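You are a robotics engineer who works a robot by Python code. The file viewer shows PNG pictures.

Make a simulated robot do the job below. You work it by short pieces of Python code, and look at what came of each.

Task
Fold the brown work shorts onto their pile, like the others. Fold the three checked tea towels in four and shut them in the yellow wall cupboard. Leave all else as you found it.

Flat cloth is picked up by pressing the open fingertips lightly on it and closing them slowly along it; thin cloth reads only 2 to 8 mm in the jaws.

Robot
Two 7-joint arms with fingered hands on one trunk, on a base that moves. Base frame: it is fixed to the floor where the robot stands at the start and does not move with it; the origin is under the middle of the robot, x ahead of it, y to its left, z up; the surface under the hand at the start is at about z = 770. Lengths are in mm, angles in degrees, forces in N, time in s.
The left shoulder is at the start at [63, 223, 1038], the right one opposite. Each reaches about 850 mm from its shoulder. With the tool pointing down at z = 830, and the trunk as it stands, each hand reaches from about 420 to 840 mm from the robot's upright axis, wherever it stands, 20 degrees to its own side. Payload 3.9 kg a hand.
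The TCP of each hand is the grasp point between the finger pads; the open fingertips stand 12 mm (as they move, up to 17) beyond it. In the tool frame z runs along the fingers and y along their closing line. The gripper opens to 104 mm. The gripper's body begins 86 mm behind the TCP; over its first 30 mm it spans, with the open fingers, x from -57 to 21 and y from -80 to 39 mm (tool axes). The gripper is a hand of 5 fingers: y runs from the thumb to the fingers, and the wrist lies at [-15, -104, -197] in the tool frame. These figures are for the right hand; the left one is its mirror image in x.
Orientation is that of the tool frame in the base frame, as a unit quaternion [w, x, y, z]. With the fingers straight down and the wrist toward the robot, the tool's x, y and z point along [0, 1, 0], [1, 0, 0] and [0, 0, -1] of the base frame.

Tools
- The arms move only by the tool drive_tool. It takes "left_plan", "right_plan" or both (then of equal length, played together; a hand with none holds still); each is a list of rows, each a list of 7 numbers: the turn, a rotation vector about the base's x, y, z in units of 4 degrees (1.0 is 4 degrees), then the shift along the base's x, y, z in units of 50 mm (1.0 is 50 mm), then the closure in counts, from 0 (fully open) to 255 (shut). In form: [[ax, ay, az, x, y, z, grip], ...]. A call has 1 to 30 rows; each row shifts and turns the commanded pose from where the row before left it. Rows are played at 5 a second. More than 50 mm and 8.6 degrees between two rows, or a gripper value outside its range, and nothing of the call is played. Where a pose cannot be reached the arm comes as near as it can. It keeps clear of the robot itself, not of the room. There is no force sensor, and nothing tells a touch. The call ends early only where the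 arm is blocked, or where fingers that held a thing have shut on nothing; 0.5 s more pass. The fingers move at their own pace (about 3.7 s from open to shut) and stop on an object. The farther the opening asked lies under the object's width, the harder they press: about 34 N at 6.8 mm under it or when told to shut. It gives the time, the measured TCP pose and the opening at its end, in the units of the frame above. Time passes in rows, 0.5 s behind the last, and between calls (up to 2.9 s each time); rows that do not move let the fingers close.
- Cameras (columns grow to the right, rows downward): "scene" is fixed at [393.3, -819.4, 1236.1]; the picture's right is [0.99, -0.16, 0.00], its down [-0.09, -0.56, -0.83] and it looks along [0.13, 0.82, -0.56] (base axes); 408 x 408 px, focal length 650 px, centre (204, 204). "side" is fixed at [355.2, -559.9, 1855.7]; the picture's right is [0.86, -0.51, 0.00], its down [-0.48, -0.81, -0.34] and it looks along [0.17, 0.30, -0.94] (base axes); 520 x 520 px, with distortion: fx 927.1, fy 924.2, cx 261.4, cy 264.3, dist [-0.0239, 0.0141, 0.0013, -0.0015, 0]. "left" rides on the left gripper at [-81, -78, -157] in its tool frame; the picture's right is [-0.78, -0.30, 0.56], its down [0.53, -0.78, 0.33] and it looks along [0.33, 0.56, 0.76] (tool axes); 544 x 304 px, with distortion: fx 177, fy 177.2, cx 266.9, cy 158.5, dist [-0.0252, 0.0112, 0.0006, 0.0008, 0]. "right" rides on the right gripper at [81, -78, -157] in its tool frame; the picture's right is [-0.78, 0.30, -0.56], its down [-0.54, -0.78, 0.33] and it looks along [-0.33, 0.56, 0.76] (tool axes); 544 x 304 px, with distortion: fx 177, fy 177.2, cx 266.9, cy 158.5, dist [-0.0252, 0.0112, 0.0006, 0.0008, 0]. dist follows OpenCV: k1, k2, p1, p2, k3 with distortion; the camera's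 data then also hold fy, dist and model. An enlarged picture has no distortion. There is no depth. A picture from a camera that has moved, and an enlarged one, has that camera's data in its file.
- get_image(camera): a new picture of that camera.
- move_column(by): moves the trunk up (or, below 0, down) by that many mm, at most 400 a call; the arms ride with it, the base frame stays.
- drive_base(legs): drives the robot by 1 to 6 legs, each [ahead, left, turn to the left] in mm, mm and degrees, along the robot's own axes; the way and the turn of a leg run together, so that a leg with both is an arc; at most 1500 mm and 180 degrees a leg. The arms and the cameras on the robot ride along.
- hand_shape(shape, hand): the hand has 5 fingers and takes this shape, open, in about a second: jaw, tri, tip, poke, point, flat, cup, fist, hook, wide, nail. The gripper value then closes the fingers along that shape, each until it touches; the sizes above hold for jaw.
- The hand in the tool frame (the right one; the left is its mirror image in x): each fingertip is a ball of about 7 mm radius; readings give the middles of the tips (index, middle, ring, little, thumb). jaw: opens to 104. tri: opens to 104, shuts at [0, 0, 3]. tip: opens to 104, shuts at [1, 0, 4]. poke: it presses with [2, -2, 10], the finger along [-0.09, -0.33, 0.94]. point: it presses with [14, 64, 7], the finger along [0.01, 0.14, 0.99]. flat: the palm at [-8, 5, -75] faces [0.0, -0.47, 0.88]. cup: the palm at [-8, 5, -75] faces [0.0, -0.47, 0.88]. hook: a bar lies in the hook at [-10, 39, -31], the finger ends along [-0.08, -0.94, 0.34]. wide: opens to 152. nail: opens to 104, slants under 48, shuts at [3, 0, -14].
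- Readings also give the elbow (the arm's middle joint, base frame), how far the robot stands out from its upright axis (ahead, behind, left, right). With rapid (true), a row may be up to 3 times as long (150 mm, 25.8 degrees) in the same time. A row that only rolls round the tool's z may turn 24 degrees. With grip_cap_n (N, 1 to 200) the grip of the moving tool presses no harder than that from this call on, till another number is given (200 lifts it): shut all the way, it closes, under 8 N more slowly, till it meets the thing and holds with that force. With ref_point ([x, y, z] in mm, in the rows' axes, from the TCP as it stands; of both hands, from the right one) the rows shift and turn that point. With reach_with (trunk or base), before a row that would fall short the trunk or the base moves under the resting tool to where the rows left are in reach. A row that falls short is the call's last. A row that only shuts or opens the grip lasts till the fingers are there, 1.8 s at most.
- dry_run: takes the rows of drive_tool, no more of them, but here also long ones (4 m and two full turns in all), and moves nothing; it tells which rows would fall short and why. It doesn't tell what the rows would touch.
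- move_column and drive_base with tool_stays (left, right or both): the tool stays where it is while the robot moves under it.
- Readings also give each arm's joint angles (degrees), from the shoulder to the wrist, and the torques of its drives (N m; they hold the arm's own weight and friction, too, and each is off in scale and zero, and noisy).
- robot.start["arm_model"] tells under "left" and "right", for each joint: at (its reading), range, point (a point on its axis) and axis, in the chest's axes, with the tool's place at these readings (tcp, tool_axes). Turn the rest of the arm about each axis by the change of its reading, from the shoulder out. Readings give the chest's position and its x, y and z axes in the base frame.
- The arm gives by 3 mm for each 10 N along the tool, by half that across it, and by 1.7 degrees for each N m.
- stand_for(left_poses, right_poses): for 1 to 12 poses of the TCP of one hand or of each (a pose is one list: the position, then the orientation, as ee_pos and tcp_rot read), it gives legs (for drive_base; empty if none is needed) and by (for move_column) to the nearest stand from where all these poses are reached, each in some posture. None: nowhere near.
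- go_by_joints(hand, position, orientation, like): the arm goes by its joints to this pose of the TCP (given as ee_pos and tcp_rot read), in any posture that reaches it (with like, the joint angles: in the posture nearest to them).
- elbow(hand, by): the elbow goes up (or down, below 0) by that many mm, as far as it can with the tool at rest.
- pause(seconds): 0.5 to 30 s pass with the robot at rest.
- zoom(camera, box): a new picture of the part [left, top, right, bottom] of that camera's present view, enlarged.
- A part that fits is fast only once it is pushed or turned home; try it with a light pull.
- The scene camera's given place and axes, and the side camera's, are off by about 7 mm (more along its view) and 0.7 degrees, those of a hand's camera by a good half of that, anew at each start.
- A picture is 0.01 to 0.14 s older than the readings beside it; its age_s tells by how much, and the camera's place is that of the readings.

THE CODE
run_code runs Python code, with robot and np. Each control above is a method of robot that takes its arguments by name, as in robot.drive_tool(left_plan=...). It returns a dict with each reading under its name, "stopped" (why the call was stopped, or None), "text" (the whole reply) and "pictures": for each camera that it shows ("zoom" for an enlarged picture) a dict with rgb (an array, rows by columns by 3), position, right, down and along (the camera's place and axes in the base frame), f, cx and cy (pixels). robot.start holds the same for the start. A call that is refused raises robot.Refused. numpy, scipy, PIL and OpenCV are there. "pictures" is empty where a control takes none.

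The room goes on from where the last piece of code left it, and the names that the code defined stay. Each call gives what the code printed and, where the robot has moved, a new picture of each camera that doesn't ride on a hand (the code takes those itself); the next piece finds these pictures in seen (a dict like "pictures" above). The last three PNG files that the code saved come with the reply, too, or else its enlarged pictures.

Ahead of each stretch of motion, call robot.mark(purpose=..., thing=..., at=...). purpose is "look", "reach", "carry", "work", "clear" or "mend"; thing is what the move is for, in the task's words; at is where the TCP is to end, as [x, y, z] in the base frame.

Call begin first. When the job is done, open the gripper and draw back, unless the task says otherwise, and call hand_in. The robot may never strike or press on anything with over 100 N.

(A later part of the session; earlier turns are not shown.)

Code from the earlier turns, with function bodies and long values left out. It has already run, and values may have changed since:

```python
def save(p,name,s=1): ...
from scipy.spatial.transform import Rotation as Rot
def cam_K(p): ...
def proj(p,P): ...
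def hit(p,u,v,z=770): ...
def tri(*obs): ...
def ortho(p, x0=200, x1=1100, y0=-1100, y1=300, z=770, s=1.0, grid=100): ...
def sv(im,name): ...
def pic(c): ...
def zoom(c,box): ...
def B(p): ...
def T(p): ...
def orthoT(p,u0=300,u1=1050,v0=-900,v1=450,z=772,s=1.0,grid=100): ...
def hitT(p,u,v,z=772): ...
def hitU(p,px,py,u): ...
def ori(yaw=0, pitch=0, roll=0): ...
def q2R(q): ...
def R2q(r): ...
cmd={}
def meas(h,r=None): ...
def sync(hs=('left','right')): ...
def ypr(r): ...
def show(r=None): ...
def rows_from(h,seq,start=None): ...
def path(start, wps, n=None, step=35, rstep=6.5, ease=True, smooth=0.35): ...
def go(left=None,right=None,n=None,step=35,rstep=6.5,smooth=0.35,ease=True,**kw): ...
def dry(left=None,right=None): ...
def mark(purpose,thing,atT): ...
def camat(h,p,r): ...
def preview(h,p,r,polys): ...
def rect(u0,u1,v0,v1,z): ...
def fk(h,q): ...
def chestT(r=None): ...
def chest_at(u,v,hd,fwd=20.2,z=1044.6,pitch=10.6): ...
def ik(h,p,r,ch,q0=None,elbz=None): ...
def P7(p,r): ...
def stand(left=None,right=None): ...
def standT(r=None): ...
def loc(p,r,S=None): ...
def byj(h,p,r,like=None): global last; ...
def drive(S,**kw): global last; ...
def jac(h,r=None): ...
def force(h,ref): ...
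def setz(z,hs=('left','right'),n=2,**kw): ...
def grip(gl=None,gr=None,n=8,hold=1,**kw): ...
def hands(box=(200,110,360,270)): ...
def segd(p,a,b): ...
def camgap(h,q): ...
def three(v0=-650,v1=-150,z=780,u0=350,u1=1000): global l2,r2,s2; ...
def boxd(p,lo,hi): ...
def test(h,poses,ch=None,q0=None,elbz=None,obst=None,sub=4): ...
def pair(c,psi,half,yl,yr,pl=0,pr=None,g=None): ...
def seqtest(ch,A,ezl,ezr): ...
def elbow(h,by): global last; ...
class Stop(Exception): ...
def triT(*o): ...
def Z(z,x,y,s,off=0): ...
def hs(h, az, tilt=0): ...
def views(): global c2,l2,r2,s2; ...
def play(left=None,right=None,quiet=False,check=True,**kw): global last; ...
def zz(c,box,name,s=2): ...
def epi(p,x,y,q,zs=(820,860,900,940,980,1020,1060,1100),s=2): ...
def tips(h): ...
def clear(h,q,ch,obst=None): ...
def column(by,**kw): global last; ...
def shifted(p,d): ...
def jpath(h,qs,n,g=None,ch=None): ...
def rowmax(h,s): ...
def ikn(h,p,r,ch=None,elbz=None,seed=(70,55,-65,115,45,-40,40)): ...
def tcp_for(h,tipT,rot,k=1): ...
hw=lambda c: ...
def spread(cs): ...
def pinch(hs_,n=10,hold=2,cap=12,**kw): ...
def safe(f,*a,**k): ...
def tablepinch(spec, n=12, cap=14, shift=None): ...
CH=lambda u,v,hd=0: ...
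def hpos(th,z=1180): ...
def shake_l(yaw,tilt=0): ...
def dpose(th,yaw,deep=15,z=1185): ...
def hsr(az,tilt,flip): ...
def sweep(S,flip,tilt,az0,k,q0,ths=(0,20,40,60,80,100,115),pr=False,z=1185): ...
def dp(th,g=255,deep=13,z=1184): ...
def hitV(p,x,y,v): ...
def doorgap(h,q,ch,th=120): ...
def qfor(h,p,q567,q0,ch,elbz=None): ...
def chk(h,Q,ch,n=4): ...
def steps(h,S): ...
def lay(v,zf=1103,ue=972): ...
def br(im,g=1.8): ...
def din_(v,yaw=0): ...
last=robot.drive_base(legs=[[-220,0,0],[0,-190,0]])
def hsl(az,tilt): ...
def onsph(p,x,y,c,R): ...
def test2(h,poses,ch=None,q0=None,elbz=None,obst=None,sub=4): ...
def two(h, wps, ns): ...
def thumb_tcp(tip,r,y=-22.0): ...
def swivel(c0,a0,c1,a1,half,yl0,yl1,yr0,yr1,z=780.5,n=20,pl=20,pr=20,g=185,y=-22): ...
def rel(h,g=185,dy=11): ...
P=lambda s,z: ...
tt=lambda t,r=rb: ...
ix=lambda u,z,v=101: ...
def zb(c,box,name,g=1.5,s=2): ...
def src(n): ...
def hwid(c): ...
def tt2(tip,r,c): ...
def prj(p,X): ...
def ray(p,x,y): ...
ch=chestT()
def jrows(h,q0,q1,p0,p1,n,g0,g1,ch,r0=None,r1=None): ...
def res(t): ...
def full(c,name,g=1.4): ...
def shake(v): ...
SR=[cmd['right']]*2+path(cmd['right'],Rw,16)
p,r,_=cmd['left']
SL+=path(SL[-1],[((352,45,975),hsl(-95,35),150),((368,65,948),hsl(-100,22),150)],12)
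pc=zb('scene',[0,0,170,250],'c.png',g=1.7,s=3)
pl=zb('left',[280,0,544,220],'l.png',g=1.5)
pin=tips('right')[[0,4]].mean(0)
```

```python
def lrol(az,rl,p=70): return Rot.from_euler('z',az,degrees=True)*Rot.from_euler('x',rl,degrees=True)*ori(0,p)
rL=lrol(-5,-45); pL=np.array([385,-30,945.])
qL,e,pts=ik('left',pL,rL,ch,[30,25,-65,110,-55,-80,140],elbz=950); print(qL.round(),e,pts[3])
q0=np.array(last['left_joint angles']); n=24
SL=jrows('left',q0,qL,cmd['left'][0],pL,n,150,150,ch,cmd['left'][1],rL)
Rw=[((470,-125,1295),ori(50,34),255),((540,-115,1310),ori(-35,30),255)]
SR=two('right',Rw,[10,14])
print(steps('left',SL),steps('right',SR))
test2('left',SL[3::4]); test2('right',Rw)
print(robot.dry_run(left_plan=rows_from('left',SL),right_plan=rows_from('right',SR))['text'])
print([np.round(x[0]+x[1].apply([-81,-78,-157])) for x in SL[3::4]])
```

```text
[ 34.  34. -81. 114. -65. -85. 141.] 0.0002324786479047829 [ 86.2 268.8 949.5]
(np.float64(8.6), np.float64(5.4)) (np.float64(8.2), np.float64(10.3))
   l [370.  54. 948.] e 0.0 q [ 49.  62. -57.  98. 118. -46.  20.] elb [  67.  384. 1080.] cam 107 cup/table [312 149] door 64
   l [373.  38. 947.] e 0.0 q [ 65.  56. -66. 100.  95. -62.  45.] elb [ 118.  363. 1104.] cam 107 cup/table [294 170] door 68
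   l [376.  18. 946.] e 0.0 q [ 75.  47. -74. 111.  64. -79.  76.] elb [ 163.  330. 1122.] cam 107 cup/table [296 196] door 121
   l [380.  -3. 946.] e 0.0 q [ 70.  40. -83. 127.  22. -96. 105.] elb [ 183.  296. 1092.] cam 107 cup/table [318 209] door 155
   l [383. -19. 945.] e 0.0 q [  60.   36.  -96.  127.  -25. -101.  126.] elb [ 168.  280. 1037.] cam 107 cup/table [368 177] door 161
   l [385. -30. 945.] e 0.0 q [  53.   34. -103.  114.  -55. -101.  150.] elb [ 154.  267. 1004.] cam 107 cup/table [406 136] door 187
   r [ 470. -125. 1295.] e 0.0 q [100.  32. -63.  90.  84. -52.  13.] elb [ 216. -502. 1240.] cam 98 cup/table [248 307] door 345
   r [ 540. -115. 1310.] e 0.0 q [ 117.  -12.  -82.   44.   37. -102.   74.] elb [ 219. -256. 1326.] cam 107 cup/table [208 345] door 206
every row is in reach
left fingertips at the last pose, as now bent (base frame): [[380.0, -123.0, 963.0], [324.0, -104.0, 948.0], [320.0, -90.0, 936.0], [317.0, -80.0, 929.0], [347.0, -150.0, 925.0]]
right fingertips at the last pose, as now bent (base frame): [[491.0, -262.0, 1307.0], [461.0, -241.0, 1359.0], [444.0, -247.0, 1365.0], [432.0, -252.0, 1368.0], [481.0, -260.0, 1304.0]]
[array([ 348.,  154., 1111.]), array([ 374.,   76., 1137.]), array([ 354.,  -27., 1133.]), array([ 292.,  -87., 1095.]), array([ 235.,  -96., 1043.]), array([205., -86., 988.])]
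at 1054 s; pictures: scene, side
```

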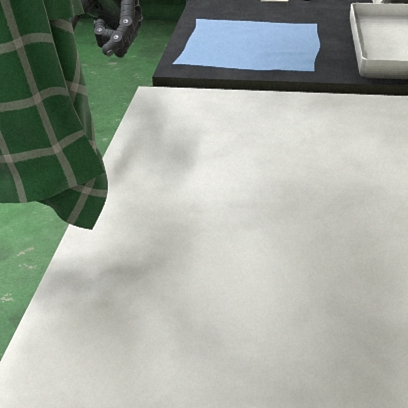

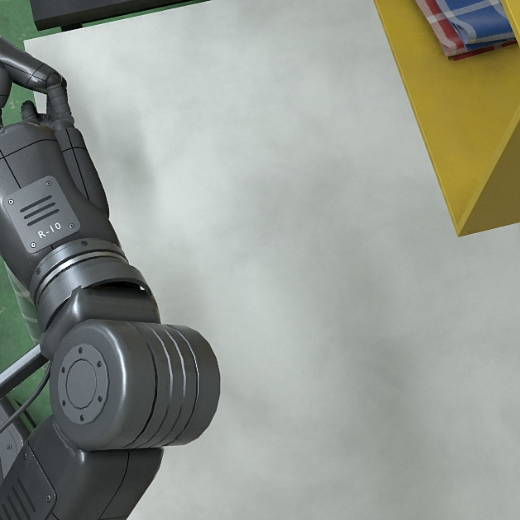

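```python
mark('mend','green tea towel: turn its free corner toward the left hand',(540,-115,1310))
SR=two('right',Rw,[11,15])
safe(play,right=SR)
plf=full('left','lf.png'); pcf=zb('scene',[110,0,340,270],'cf.png',g=1.6,s=2); ps=zb('side',[100,40,380,380],'s.png',g=1.5)
```

```text
t 1059.3 stopped: None
  left [367.1  65.6 948.1] ypr [ -9.6  -0.4 -68.2] w 42.5 err [-0.9  0.6  0.1] elb [  23.1  388.7 1063. ] q [ 31.9  64.7 -46.1  99.8 137.4 -33.5  -2.6]
  right [ 540.6 -114.9 1310.5] ypr [-35.3  30.    0.1] w 0.0 err [0.6 0.1 0.5] elb [ 211.  -258.6 1338. ] q [ 120.1  -12.1  -89.    43.3   44.6 -100.    76.7]
  base [ -85.5 -122.4] 0.1 chest [-104.9 -120.9 1188.5] trunk [-303.0, 89.0]
at 1060 s; pictures: scene, side, lf.png, cf.png, s.png
```

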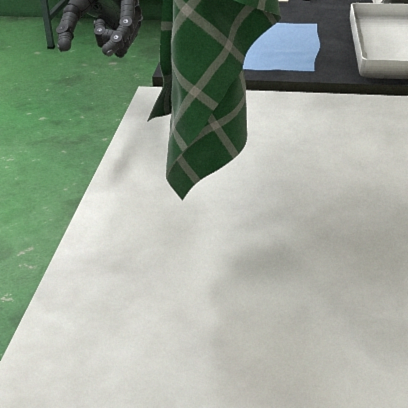

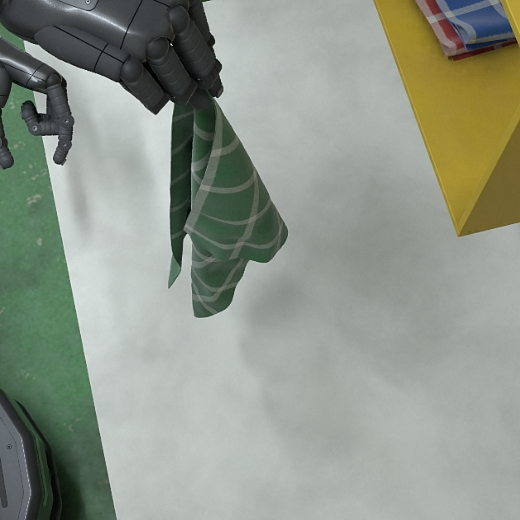

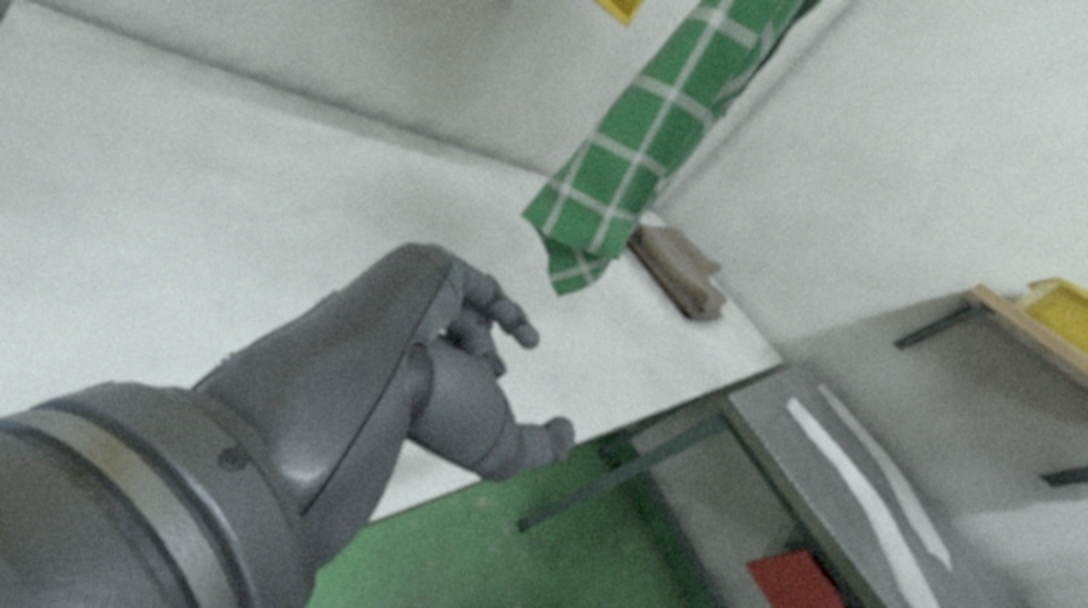

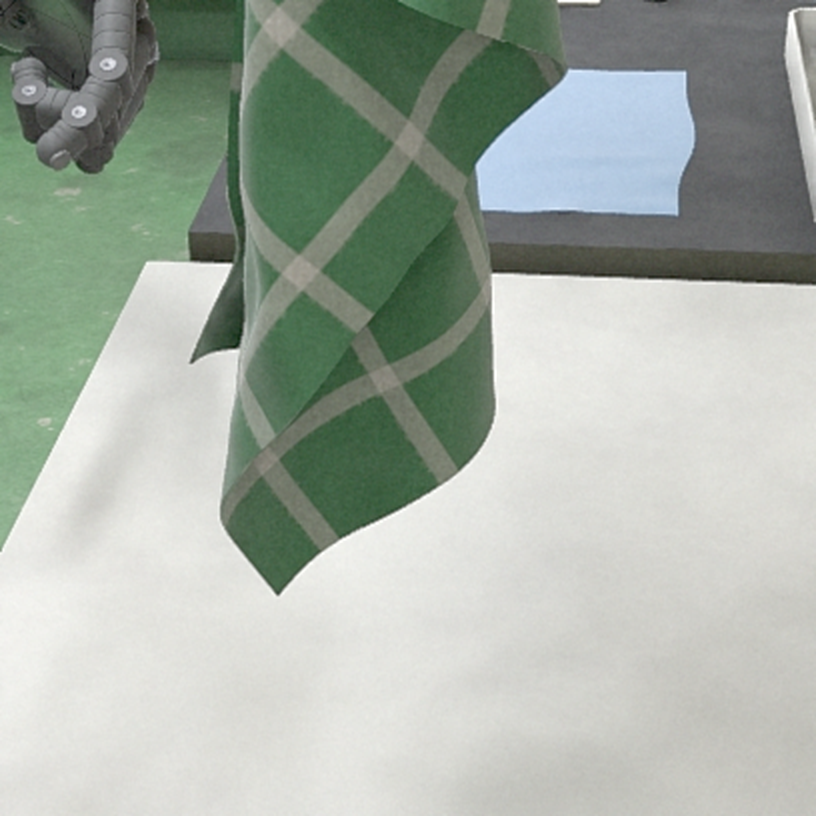

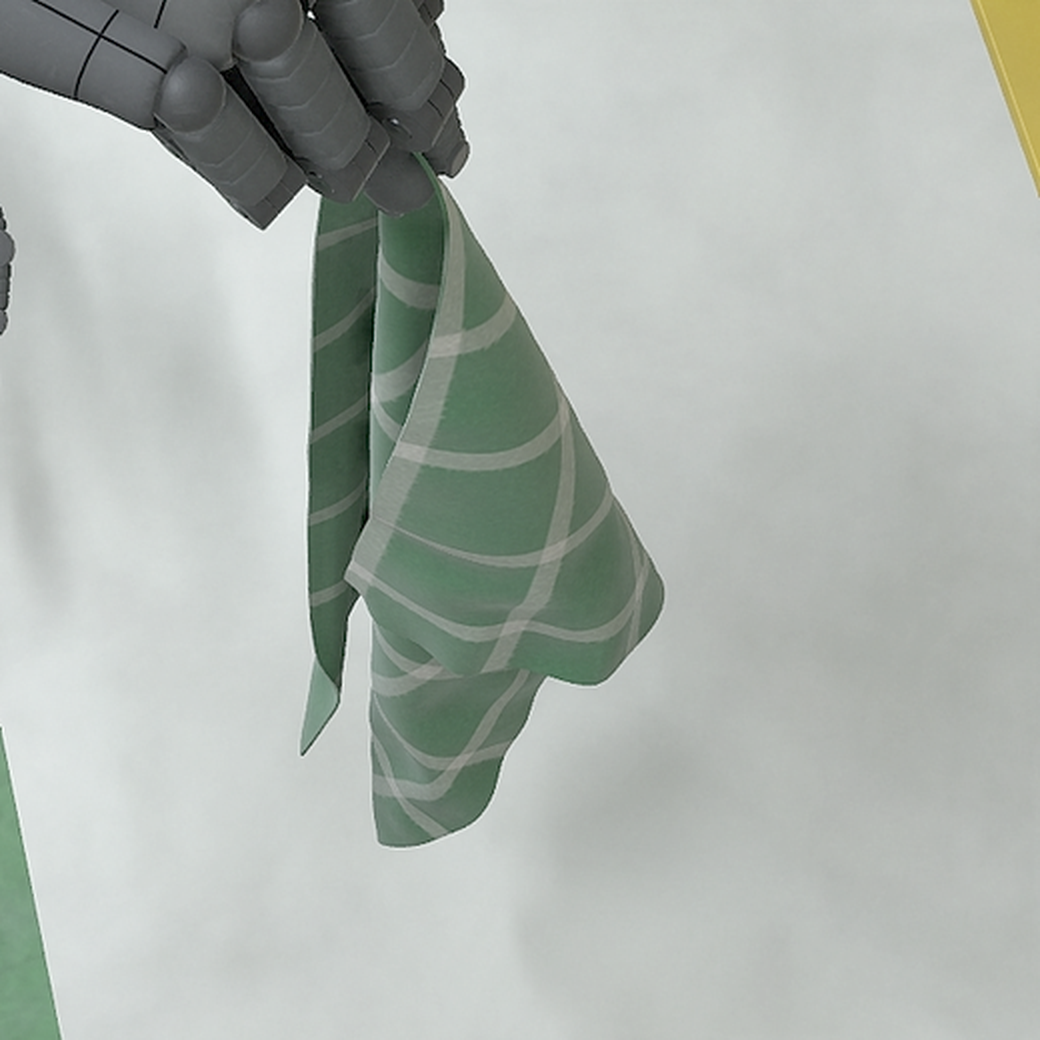

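```python
pl=zb('left',[245,50,365,160],'l.png',g=1.5)
pc=zb('scene',[125,40,215,140],'c.png',g=1.8,s=2)
ps=zb('side',[135,210,225,310],'s.png',g=1.6)
```

```text
at 1063 s; pictures: l.png, c.png, s.png
```

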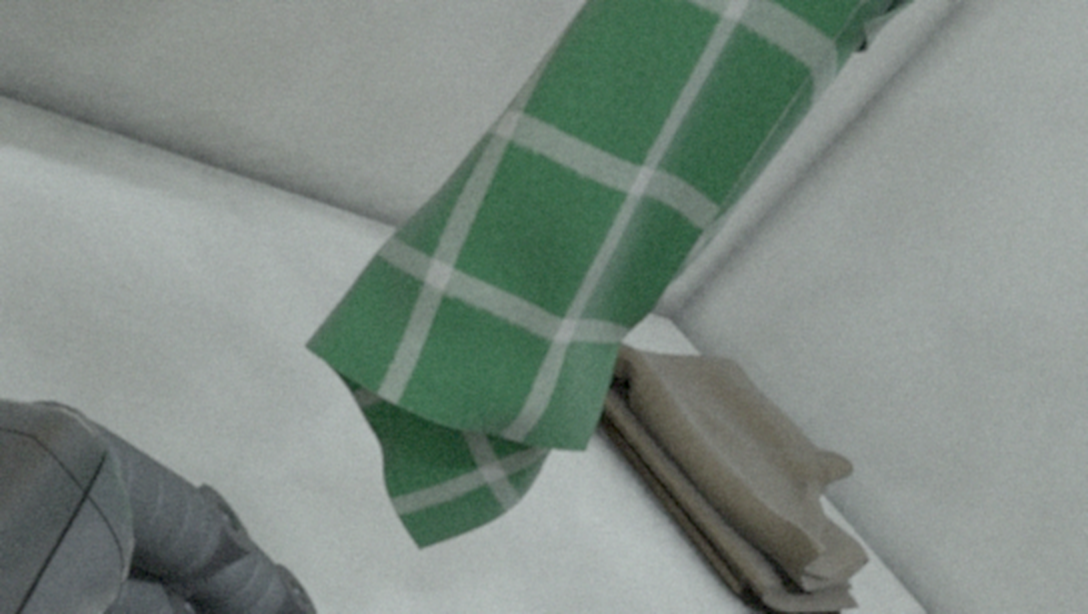

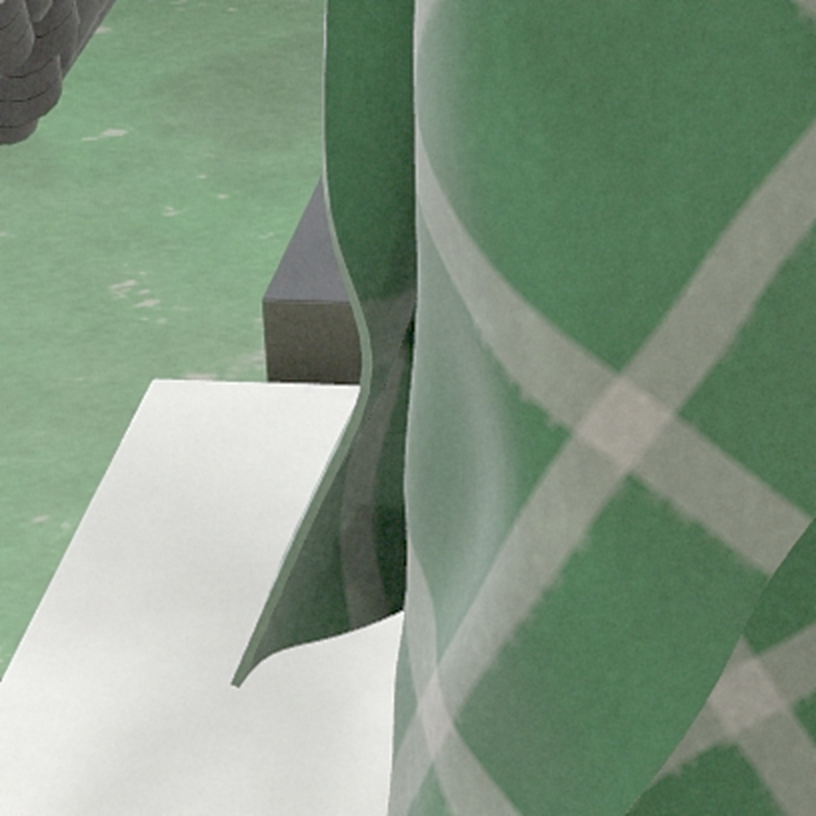

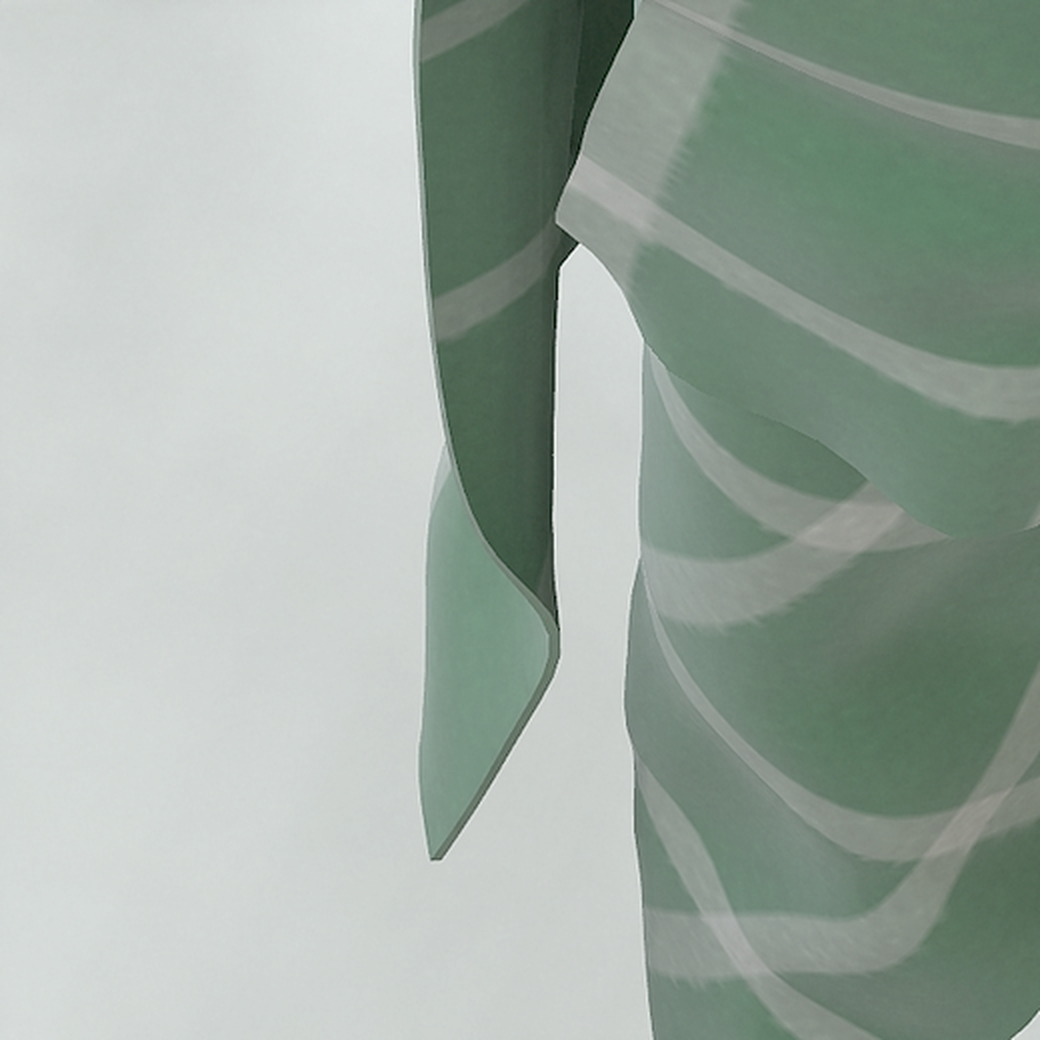

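```python
print('D',triT((pl,585/2,449/2),(pc,235/2,686/2),(ps,436/2,858/2)))
print('b0',triT((pl,515/2,437/2),(pc,358/2,627/2)))
print('e45',triT((pl,625/2,335/2),(pc,364/2,320/2)))
for z in (930,938,946): print('a0',hitT(pl,390/2,400/2,z),'turn',hitT(pl,307/2,347/2,z))
print('C',triT((pl,420/2,547/2),(pcf,278/2,595/2)))
print(tips('right')[[0,4]].mean(0))
```

```text
D (array([ 483.2, -126. ,  948.1]), [2.2, 2.6, 1.7])
b0 (array([ 494.2, -101. ,  941.6]), [1.6, 1.6])
e45 (array([ 499.6, -120. ,  989.9]), [2.0, 2.0])
a0 [517.5 -60.1 930. ] turn [539.9 -33.  930. ]
a0 [506.7 -46.8 938. ] turn [527.9 -21.1 938. ]
a0 [495.8 -33.5 946. ] turn [515.9  -9.2 946. ]
C (array([ 512.1, -125.9,  862.4]), [4.2, 4.2])
[ 539.1 -117.2 1307.9]
at 1063 s; pictures: none, as the robot has not moved
```

```python
def frame(az,dn,roll):
    z=np.array([np.cos(np.radians(az))*np.cos(np.radians(dn)),np.sin(np.radians(az))*np.cos(np.radians(dn)),-np.sin(np.radians(dn))])
    left=np.array([-np.sin(np.radians(az)),np.cos(np.radians(az)),0]); up=np.cross(z,left)
    y=up*np.cos(np.radians(roll))+left*np.sin(np.radians(roll)); x=np.cross(y,z)
    return Rot.from_matrix(np.array([x,y,z]).T)
PD=np.array([493,-112.5,957.]); nrm=np.array([-0.85,0.38,0.35])
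for az,dn,rl in ((20,10,50),(30,10,45),(30,25,45),(25,35,50),(35,35,40),(40,20,35),(30,0,45),(20,0,55)):
    r_=frame(az,dn,rl); out=[]
    for pp in (PD-r_.apply([0,0,70]),PD):
        q_,e,pts=ik('left',pp,r_,ch,[40,5,-75,70,-66,-93,140],elbz=960)
    print(az,dn,rl,'mis',round(np.degrees(np.arccos(r_.apply([0,1,0])@nrm/np.linalg.norm(nrm)))),q_.round(),round(e,1),pts[3].round(),'cam',(PD+r_.apply([-81,-78,-157])).round())
```

```text
20 10 50 mis 50 [  43.  -16.  -62.   49.  -74. -105.  143.] 0.0 [146.  -8. 961.] cam [ 388. -270.  996.]
30 10 45 mis 44 [  51.  -21.  -71.   35.  -61. -113.  144.] 4.5 [163. -35. 996.] cam [ 416. -287.  986.]
30 25 45 mis 53 [  48.  -21.  -58.   46.  -64. -110.  130.] 0.0 [157. -33. 987.] cam [ 427. -281. 1025.]
25 35 50 mis 60 [  44.  -21.  -47.   57.  -66. -106.  121.] 0.0 [144. -31. 972.] cam [ 430. -265. 1057.]
35 35 40 mis 58 [  52.  -21.  -58.   48.  -54. -113.  121.] 2.2 [ 169.  -33. 1002.] cam [ 448. -281. 1041.]
40 20 35 mis 50 [  51.  -21.  -65.   39.  -62. -113.  127.] 13.8 [165. -34. 997.] cam [ 447. -296.  994.]
30 0 45 mis 38 [  50.  -21.  -74.   30.  -66. -113.  151.] 13.1 [160. -35. 992.] cam [ 413. -288.  959.]
20 0 55 mis 43 [  44.  -21.  -59.   35.  -80. -106.  160.] 0.0 [144. -33. 974.] cam [ 383. -270.  979.]
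at 1063 s; pictures: none, as the robot has not moved
```

```python
rH=frame(20,8,50); cH=165
def thT(tp,r=None,c=None): return tt2(tp,r or rH,c or cH)
preH=thT([448,-152,956]); print(preH)
qL,e,pts=ik('left',preH,rH,ch,[43,-10,-65,70,-70,-105,143],elbz=950); print(qL.round(),e,pts[3])
q0=np.array(last['left_joint angles']); n=27
SL=jrows('left',q0,qL,cmd['left'][0],preH,n,150,cH,ch,cmd['left'][1],rH)
SL=[(p+np.array([-25,0,-12])*np.sin(np.pi*(i+1)/n),r,g) for i,(p,r,g) in enumerate(SL)]
print(steps('left',SL))
Sx=[(thT([498,-138,951]),rH,cH),(thT([502,-116,954]),rH,cH)]
test2('left',SL[2::4]+Sx)
print(robot.dry_run(left_plan=rows_from('left',SL+Sx))['text'])
```

```text
[ 440.7 -134.1  972.4]
[  40.  -15.  -68.   59.  -76. -113.  137.] 0.000730813344282096 [133.6  -1.9 947.7]
(np.float64(10.0), np.float64(10.7))
   l [365.  50. 946.] e 0.0 q [ 44.  63. -55.  99. 125. -39.  12.] elb [  53.  389. 1073.] cam 107 cup/table [324 147] door 79
   l [365.  24. 944.] e 0.0 q [ 60.  58. -66.  99. 105. -53.  38.] elb [ 103.  370. 1093.] cam 107 cup/table [306 157] door 77
   l [371. -10. 946.] e 0.0 q [ 76.  44. -76. 100.  83. -74.  69.] elb [ 176.  318. 1125.] cam 107 cup/table [291 179] door 110
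   l [385. -49. 950.] e 0.0 q [ 87.  24. -88. 101.  62. -99. 103.] elb [ 241.  219. 1160.] cam 107 cup/table [294 208] door 128
   l [403. -86. 957.] e 0.0 q [  97.    1. -111.   96.   54. -113.  141.] elb [ 262.   92. 1209.] cam 107 cup/table [312 216] door 139
   l [ 422. -114.  965.] e 18.6 q [ 102.  -21. -136.   81.   61. -113.  170.] elb [ 233.  -27. 1227.] cam 107 cup/table [344 187] door 241
   l [ 441. -134.  972.] e 80.2 q [  89.  -21. -135.   64.   35. -113.  170.] elb [ 234.  -27. 1159.] cam 107 cup/table [303 152] door 329
   l [ 491. -120.  967.] e 0.0 q [  46.  -17.  -67.   47.  -70. -108.  145.] elb [154. -10. 971.] cam 107 cup/table [314  95] door 355
   l [495. -98. 970.] e 0.0 q [  45.  -12.  -67.   53.  -70. -108.  143.] elb [158.  14. 964.] cam 107 cup/table [310  96] door 334
left hand would fall short: row 23, 24, 25, 26, 27, 28, 29 (row 23: joint 6, 7 at its end (1 is at the shoulder); short by 4.0 mm and 5.0 degrees; another posture of the arm reaches the last pose; with reach_with the robot looks for a place from which the rows are in reach)
left fingertips at the last pose, as now bent (base frame): [[452.0, -209.0, 988.0], [400.0, -231.0, 968.0], [389.0, -224.0, 955.0], [380.0, -218.0, 947.0], [449.0, -253.0, 952.0]]
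at 1063 s; pictures: scene, side
```

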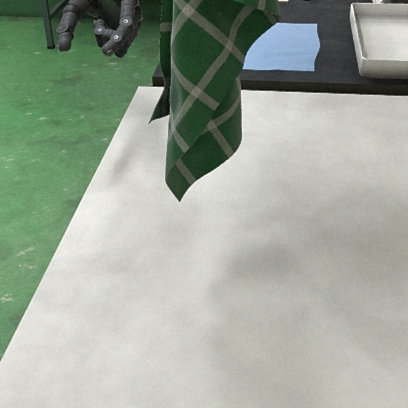

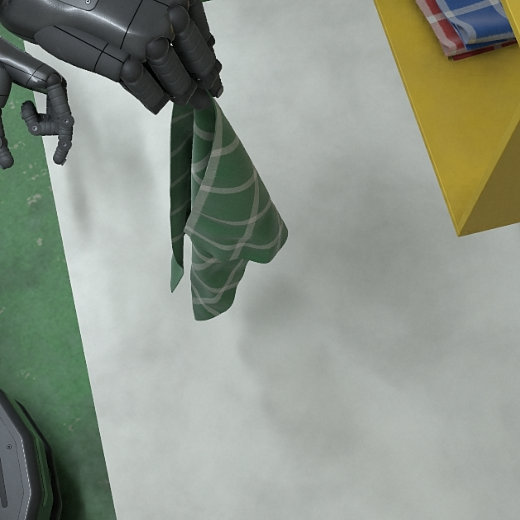

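```python
rH0=frame(6,12,48); preH=tt2([425,-135,962],rH0,cH)
qL,e,pts=ik('left',preH,rH0,ch,[35,-5,-62,80,-70,-100,140],elbz=915); print(preH,qL.round(),e,pts[3])
chk('left',[q0,qL],ch,10)
test2('left',[(tt2([465,-146,955],frame(14,10,50),cH),frame(14,10,50),cH)]+Sx,q0=qL)
```

```text
[ 423.6 -116.3  979.1] [  34.   -1.  -70.   86.  -75. -102.  127.] 0.00019379058904565313 [116.   77.2 914.9]
[339.  32. 883.] [ 32.  58. -48.  98. 116. -40.  10.] elb [  40.  371. 1033.] 130 (355, 94) 107
[321.  12. 818.] [ 32.  52. -51.  97.  95. -47.  23.] elb [  55.  348. 1007.] 169 (385, 46) 107
[315.   3. 762.] [ 33.  45. -53.  96.  74. -54.  36.] elb [ 69. 321. 984.] 212 (393, 7) 107
[325.  -0. 720.] [ 33.  39. -56.  94.  52. -61.  49.] elb [ 82. 291. 964.] 246 (400, -21) 107
[349.  -3. 699.] [ 33.  32. -58.  93.  31. -68.  62.] elb [ 93. 259. 947.] 274 (397, -33) 107
[384. -10. 703.] [ 33.  25. -60.  92.  10. -75.  75.] elb [102. 225. 934.] 291 (387, -24) 107
[421. -25. 737.] [ 34.  19. -63.  90. -11. -82.  88.] elb [109. 189. 924.] 303 (371, 4) 107
[447. -50. 799.] [ 34.  12. -65.  89. -33. -88. 101.] elb [113. 153. 917.] 318 (339, 47) 107
[451. -82. 883.] [ 34.   6. -67.  88. -54. -95. 114.] elb [116. 115. 914.] 337 (319, 99) 107
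[ 424. -116.  979.] [  34.   -1.  -70.   86.  -75. -102.  127.] elb [116.  77. 915.] 358 (328, 156) 107
   l [ 460. -127.  971.] e 0.0 q [  39.  -11.  -66.   65.  -76. -105.  136.] elb [133.  21. 939.] cam 107 cup/table [344 123] door 360
   l [ 491. -120.  967.] e 0.0 q [  44.  -18.  -63.   47.  -75. -106.  144.] elb [147. -14. 966.] cam 107 cup/table [314  95] door 355
   l [495. -98. 970.] e 0.0 q [  43.  -13.  -62.   53.  -75. -105.  142.] elb [150.   9. 958.] cam 107 cup/table [310  96] door 334
at 1063 s; pictures: none, as the robot has not moved
```

```python
W=[((378,10,960),hsl(-62,20),155),((400,-60,970),frame(-25,16,72),160),(preH,rH0,cH)]
Sx0=[(tt2([465,-146,955],frame(14,10,50),cH),frame(14,10,50),cH)]
SL=path(cmd['left'],W,22); print(steps('left',SL))
test2('left',W+Sx0+Sx)
print(robot.dry_run(left_plan=rows_from('left',SL+path(SL[-1],Sx0+Sx,7)))['text'])
```

```text
(np.float64(6.6), np.float64(13.7))
   l [378.  10. 960.] e 0.0 q [ 54.  64. -85. 128. 159.  42. -11.] elb [  63.  390. 1089.] cam 107 cup/table [348 147] door 131
   l [400. -60. 970.] e 0.0 q [ 48.  29. -86. 118. 140.  98. -26.] elb [150. 242. 981.] cam 107 cup/table [387 160] door 221
   l [ 424. -116.  979.] e 0.0 q [ 45.   1. -82.  86. 118. 113. -49.] elb [160.  91. 948.] cam 107 cup/table [378 156] door 231
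   l [ 460. -127.  971.] e 0.0 q [ 46.  -9. -77.  65. 117. 113. -41.] elb [162.  33. 961.] cam 107 cup/table [344 123] door 315
   l [ 491. -120.  967.] e 0.0 q [ 49. -16. -74.  47. 118. 111. -34.] elb [166.  -4. 981.] cam 107 cup/table [314  95] door 346
   l [495. -98. 970.] e 0.0 q [ 49. -11. -74.  53. 118. 111. -36.] elb [171.  20. 975.] cam 107 cup/table [310  96] door 334
every row is in reach
left fingertips at the last pose, as now bent (base frame): [[453.0, -209.0, 988.0], [400.0, -231.0, 968.0], [389.0, -224.0, 955.0], [381.0, -218.0, 947.0], [449.0, -253.0, 952.0]]
at 1063 s; pictures: scene, side
```

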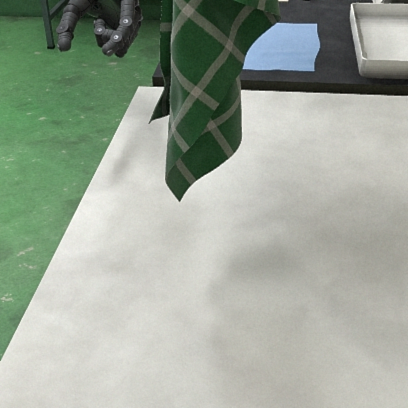

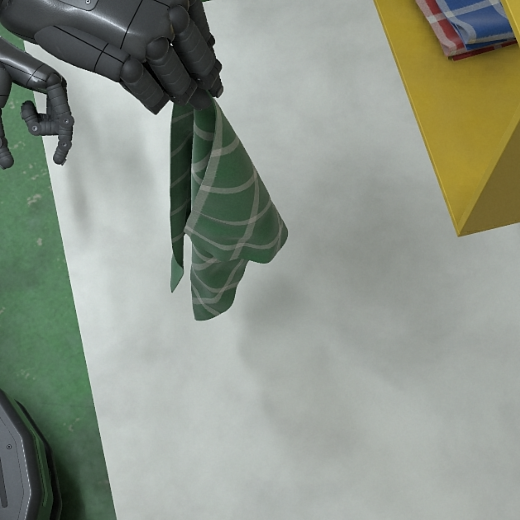

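```python
for t1_,t2_ in ((30,30),(36,34),(42,40)):
    W=[((365,10,945),hsl(-85,t1_),155),((380,-45,955),hsl(-55,t2_),160),((402,-85,968),frame(-22,24,68),160),(preH,rH0,cH)]
    SL=path(cmd['left'],W,24); print(t1_,steps('left',SL))
    test2('left',W+Sx0+Sx[:1])
    print(robot.dry_run(left_plan=rows_from('left',SL+path(SL[-1],Sx0+Sx,6)))['text'].split('\n')[0][:200])
```

```text
30 (np.float64(6.1), np.float64(11.0))
   l [365.  10. 945.] e 0.0 q [ 27.  61. -44. 119.  56. -24.  75.] elb [  22.  383. 1038.] cam 107 cup/table [341 147] door 114
   l [380. -45. 955.] e 0.0 q [ 14.  27. -33. 130.  -3. -65. 105.] elb [ 13. 240. 898.] cam 107 cup/table [366 159] door 209
   l [402. -85. 968.] e 0.0 q [ 14.   6. -48. 116. -57. -73. 115.] elb [ 15. 124. 869.] cam 107 cup/table [386 170] door 293
   l [ 424. -116.  979.] e 0.0 q [ 23.  -7. -56.  86. -89. -89. 125.] elb [ 61.  46. 890.] cam 107 cup/table [378 156] door 357
   l [ 460. -127.  971.] e 0.0 q [ 30. -16. -52.  65. -91. -95. 135.] elb [ 94.  -4. 921.] cam 107 cup/table [344 123] door 372
   l [ 491. -120.  967.] e 0.0 q [  39.  -21.  -50.   47.  -90. -100.  143.] elb [125. -29. 955.] cam 107 cup/table [314  95] door 355
every row is in reach
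36 (np.float64(6.3), np.float64(11.5))
   l [365.  10. 945.] e 0.0 q [ 32.  61. -47. 121.  51. -31.  79.] elb [  33.  384. 1047.] cam 107 cup/table [341 150] door 112
   l [380. -45. 955.] e 0.0 q [ 21.  32. -40. 130.  -1. -71. 111.] elb [ 45. 264. 922.] cam 107 cup/table [363 168] door 211
   l [402. -85. 968.] e 0.0 q [ 21.  12. -55. 116. -53. -81. 121.] elb [ 52. 155. 884.] cam 107 cup/table [384 170] door 293
   l [ 424. -116.  979.] e 0.0 q [ 29.  -3. -63.  86. -82. -96. 125.] elb [ 91.  65. 901.] cam 107 cup/table [378 156] door 357
   l [ 460. -127.  971.] e 0.0 q [  35.  -13.  -60.   65.  -83. -100.  135.] elb [114.  11. 929.] cam 107 cup/table [344 123] door 372
   l [ 491. -120.  967.] e 0.0 q [  41.  -19.  -56.   47.  -83. -103.  143.] elb [135. -21. 959.] cam 107 cup/table [314  95] door 355
every row is in reach
42 (np.float64(6.6), np.float64(12.1))
   l [365.  10. 945.] e 0.0 q [ 37.  61. -49. 122.  48. -38.  81.] elb [  45.  382. 1052.] cam 107 cup/table [340 153] door 111
   l [380. -45. 955.] e 0.0 q [ 30.  34. -47. 130.   3. -79. 113.] elb [ 81. 276. 948.] cam 107 cup/table [360 177] door 215
   l [402. -85. 968.] e 0.0 q [ 28.  16. -63. 116. -49. -88. 127.] elb [ 85. 177. 904.] cam 107 cup/table [381 170] door 292
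   l [ 424. -116.  979.] e 0.0 q [  35.   -1.  -71.   86.  -74. -103.  127.] elb [119.  79. 917.] cam 107 cup/table [378 156] door 340
   l [ 460. -127.  971.] e 0.0 q [  39.  -11.  -67.   65.  -75. -106.  136.] elb [134.  22. 940.] cam 107 cup/table [344 123] door 358
   l [ 491. -120.  967.] e 0.0 q [  44.  -17.  -63.   47.  -74. -106.  144.] elb [148. -13. 967.] cam 107 cup/table [314  95] door 355
every row is in reach
at 1063 s; pictures: scene, side
```

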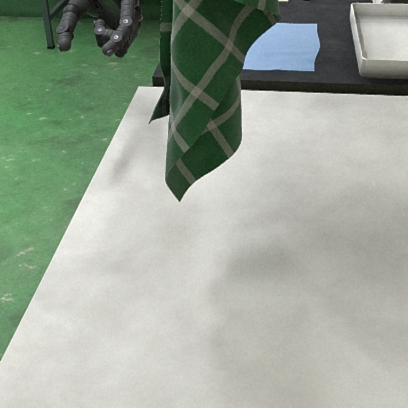

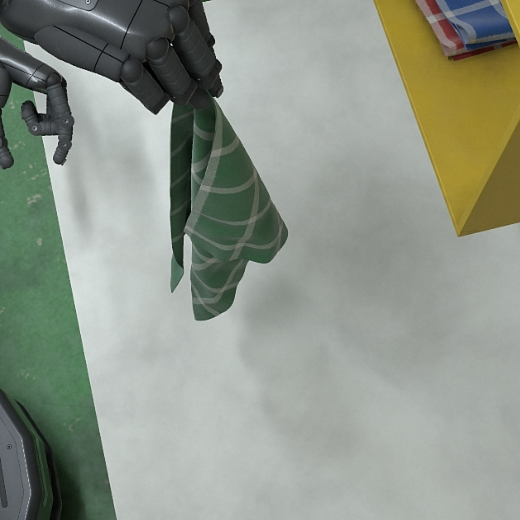

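```python
W=[((365,10,945),hsl(-85,36),155),((380,-45,955),hsl(-55,34),160),((402,-85,968),frame(-22,24,68),160),(preH,rH0,cH)]
mark('reach','green tea towel: second corner of the long edge',PD)
go(left=W,n=22)
pl=zb('left',[225,70,375,220],'l.png',g=1.6)
pc=zb('scene',[75,10,215,150],'c.png',g=1.8,s=2)
ps=zb('side',[105,190,235,320],'s.png',g=1.6)
print(tips('left')[[0,4]])
```

```text
t 1068.6 stopped: None
  left [ 422.9 -115.9  979.5] ypr [ 18.9  72.3 -46.6] w 38.8 err [-0.7  0.5  0.4] elb [117.8  78.8 916. ] q [  34.6   -0.2  -70.5   87.3  -74.6 -102.9  126.5]
  right [ 540.5 -115.8 1310.3] ypr [-35.3  30.    0.1] w 0.0 err [ 0.5 -0.8  0.3] elb [ 210.4 -256.7 1338. ] q [120.1 -12.5 -89.   42.9  44.5 -99.9  76.6]
  base [ -85.5 -122.4] 0.1 chest [-104.6 -123.3 1187.9] trunk [-303.0, 89.0]
[[ 428.9  -96.   996. ]
 [ 423.8 -135.1  961.9]]
at 1069 s; pictures: scene, side, l.png, c.png, s.png
```

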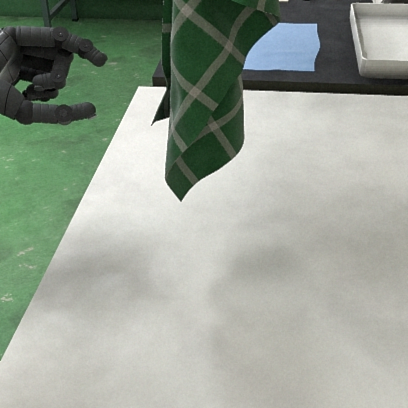

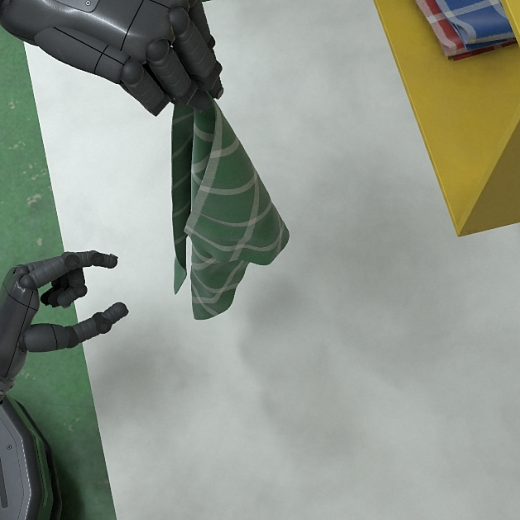

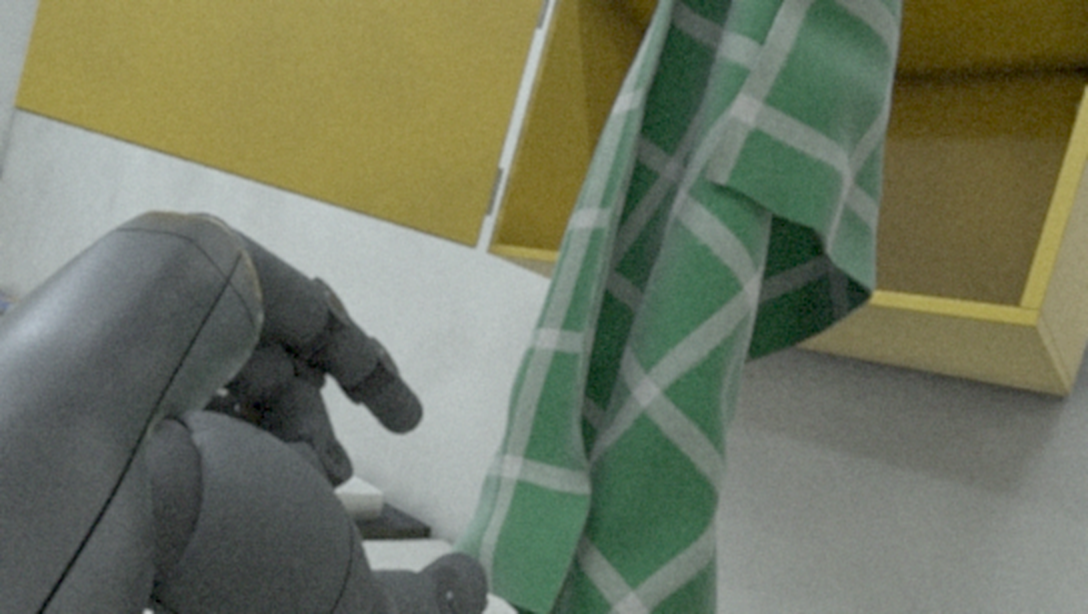

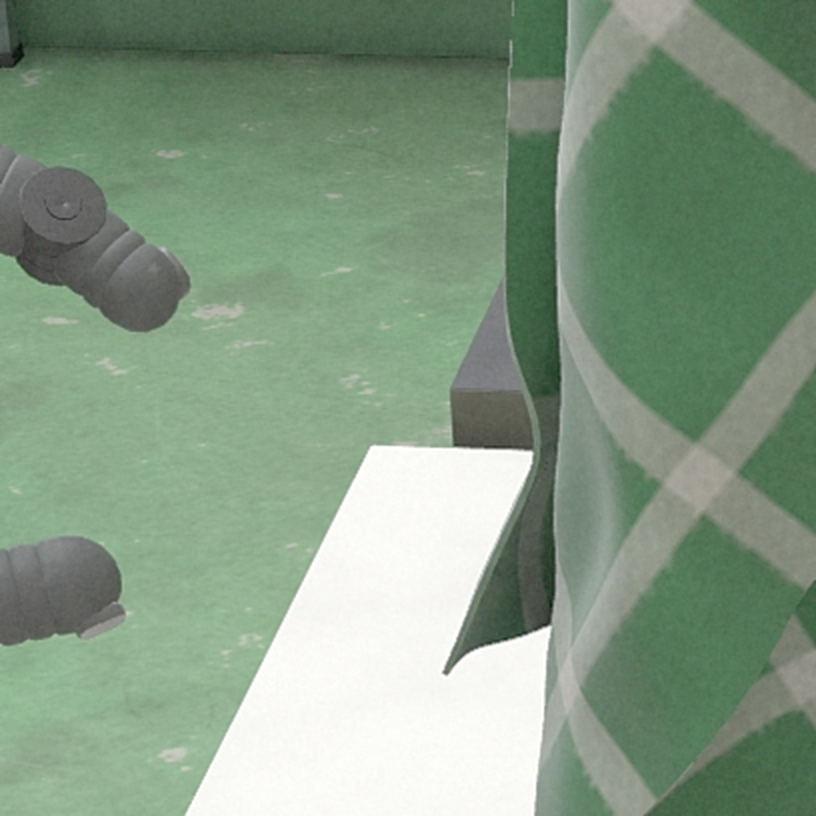

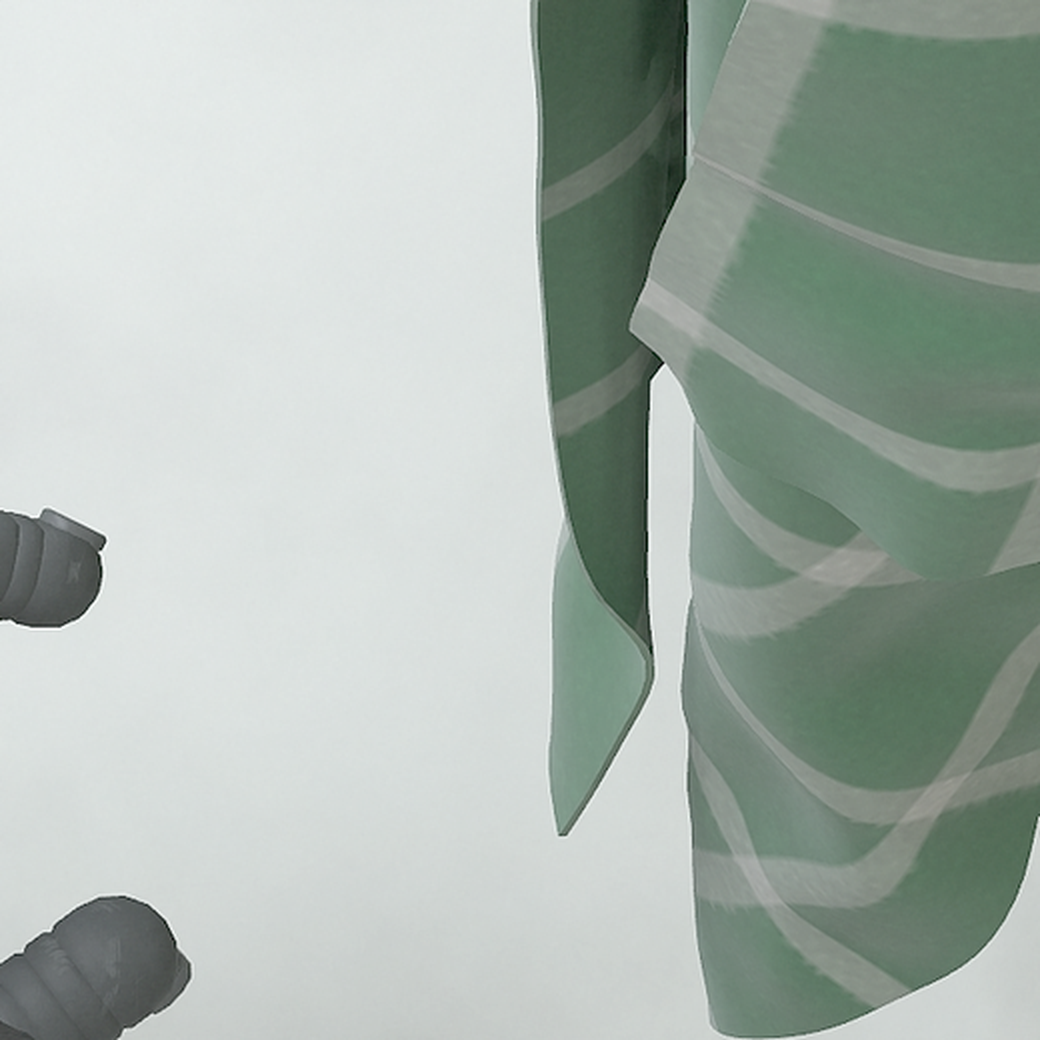

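```python
th_=triT((pc,76/2,582/2),(ps,120/2,955/2))[0]; ix_=triT((pc,142/2,289/2),(ps,47/2,570/2))[0]
tt_=tips('left'); off=((tt_[4]-th_)+(tt_[0]-ix_))/2; print(th_,ix_,off)
Dn=triT((pc,445/2,673/2),(ps,562/2,834/2))[0]+off; print('D',Dn)
print('e40',triT((pc,536/2,445/2),(ps,650/2,665/2))[0]+off)
print('D by left cam',triT((pl,548/2,615/2),(pc,445/2,673/2)), 'e45',triT((pl,590/2,485/2),(pc,533/2,415/2)))
print('body',hitV(pc,550/2,640/2,-120)+off,hitV(pc,550/2,640/2,-140)+off)
```

```text
[ 428.4 -133.5  962. ] [432.4 -94.1 996.8] [-4.1 -1.7 -0.4]
D [ 482.5 -127.4  944.4]
e40 [ 498.3 -122.   983.6]
D by left cam (array([ 487.8, -126.1,  945.3]), [0.0, 0.0]) e45 (array([ 502.9, -119.3,  987.9]), [1.0, 1.0])
body [ 500.5 -121.7  948.9] [ 504.1 -141.7  959.1]
at 1069 s; pictures: none, as the robot has not moved
```

```python
r14=frame(14,10,50)
W=[(tt2([465,-146,953],r14,cH),r14,cH),(thT([499,-139,951]),rH,cH),(thT([501,-120,952]),rH,cH)]
seq=two('left',W,[3,4,4])
play(left=seq)
pl=zb('left',[235,130,355,240],'l.png',g=1.6)
pc=zb('scene',[115,40,215,150],'c.png',g=1.8,s=2)
ps=zb('side',[135,220,225,320],'s.png',g=1.6)
print(tips('left')[[0,4]])
```

```text
t 1071.2 stopped: None
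  left [ 493.1 -100.8  968.3] ypr [ 30.   77.2 -49.3] w 38.8 err [-0.6  1.3 -0.1] elb [173.3  19.8 976. ] q [  49.4  -10.6  -75.2   54.3  -60.1 -112.7  144.1]
  right [ 540.7 -115.9 1310.4] ypr [-35.3  30.    0.1] w 0.0 err [ 0.7 -0.9  0.4] elb [ 210.4 -256.7 1338. ] q [ 120.2  -12.5  -89.    43.    44.5 -100.    76.6]
  base [ -85.5 -122.4] 0.1 chest [-103.9 -123.5 1187.6] trunk [-303.0, 89.0]
[[ 492.6  -79.9  984.7]
 [ 500.1 -119.4  951.3]]
at 1072 s; pictures: scene, side, l.png, c.png, s.png
```

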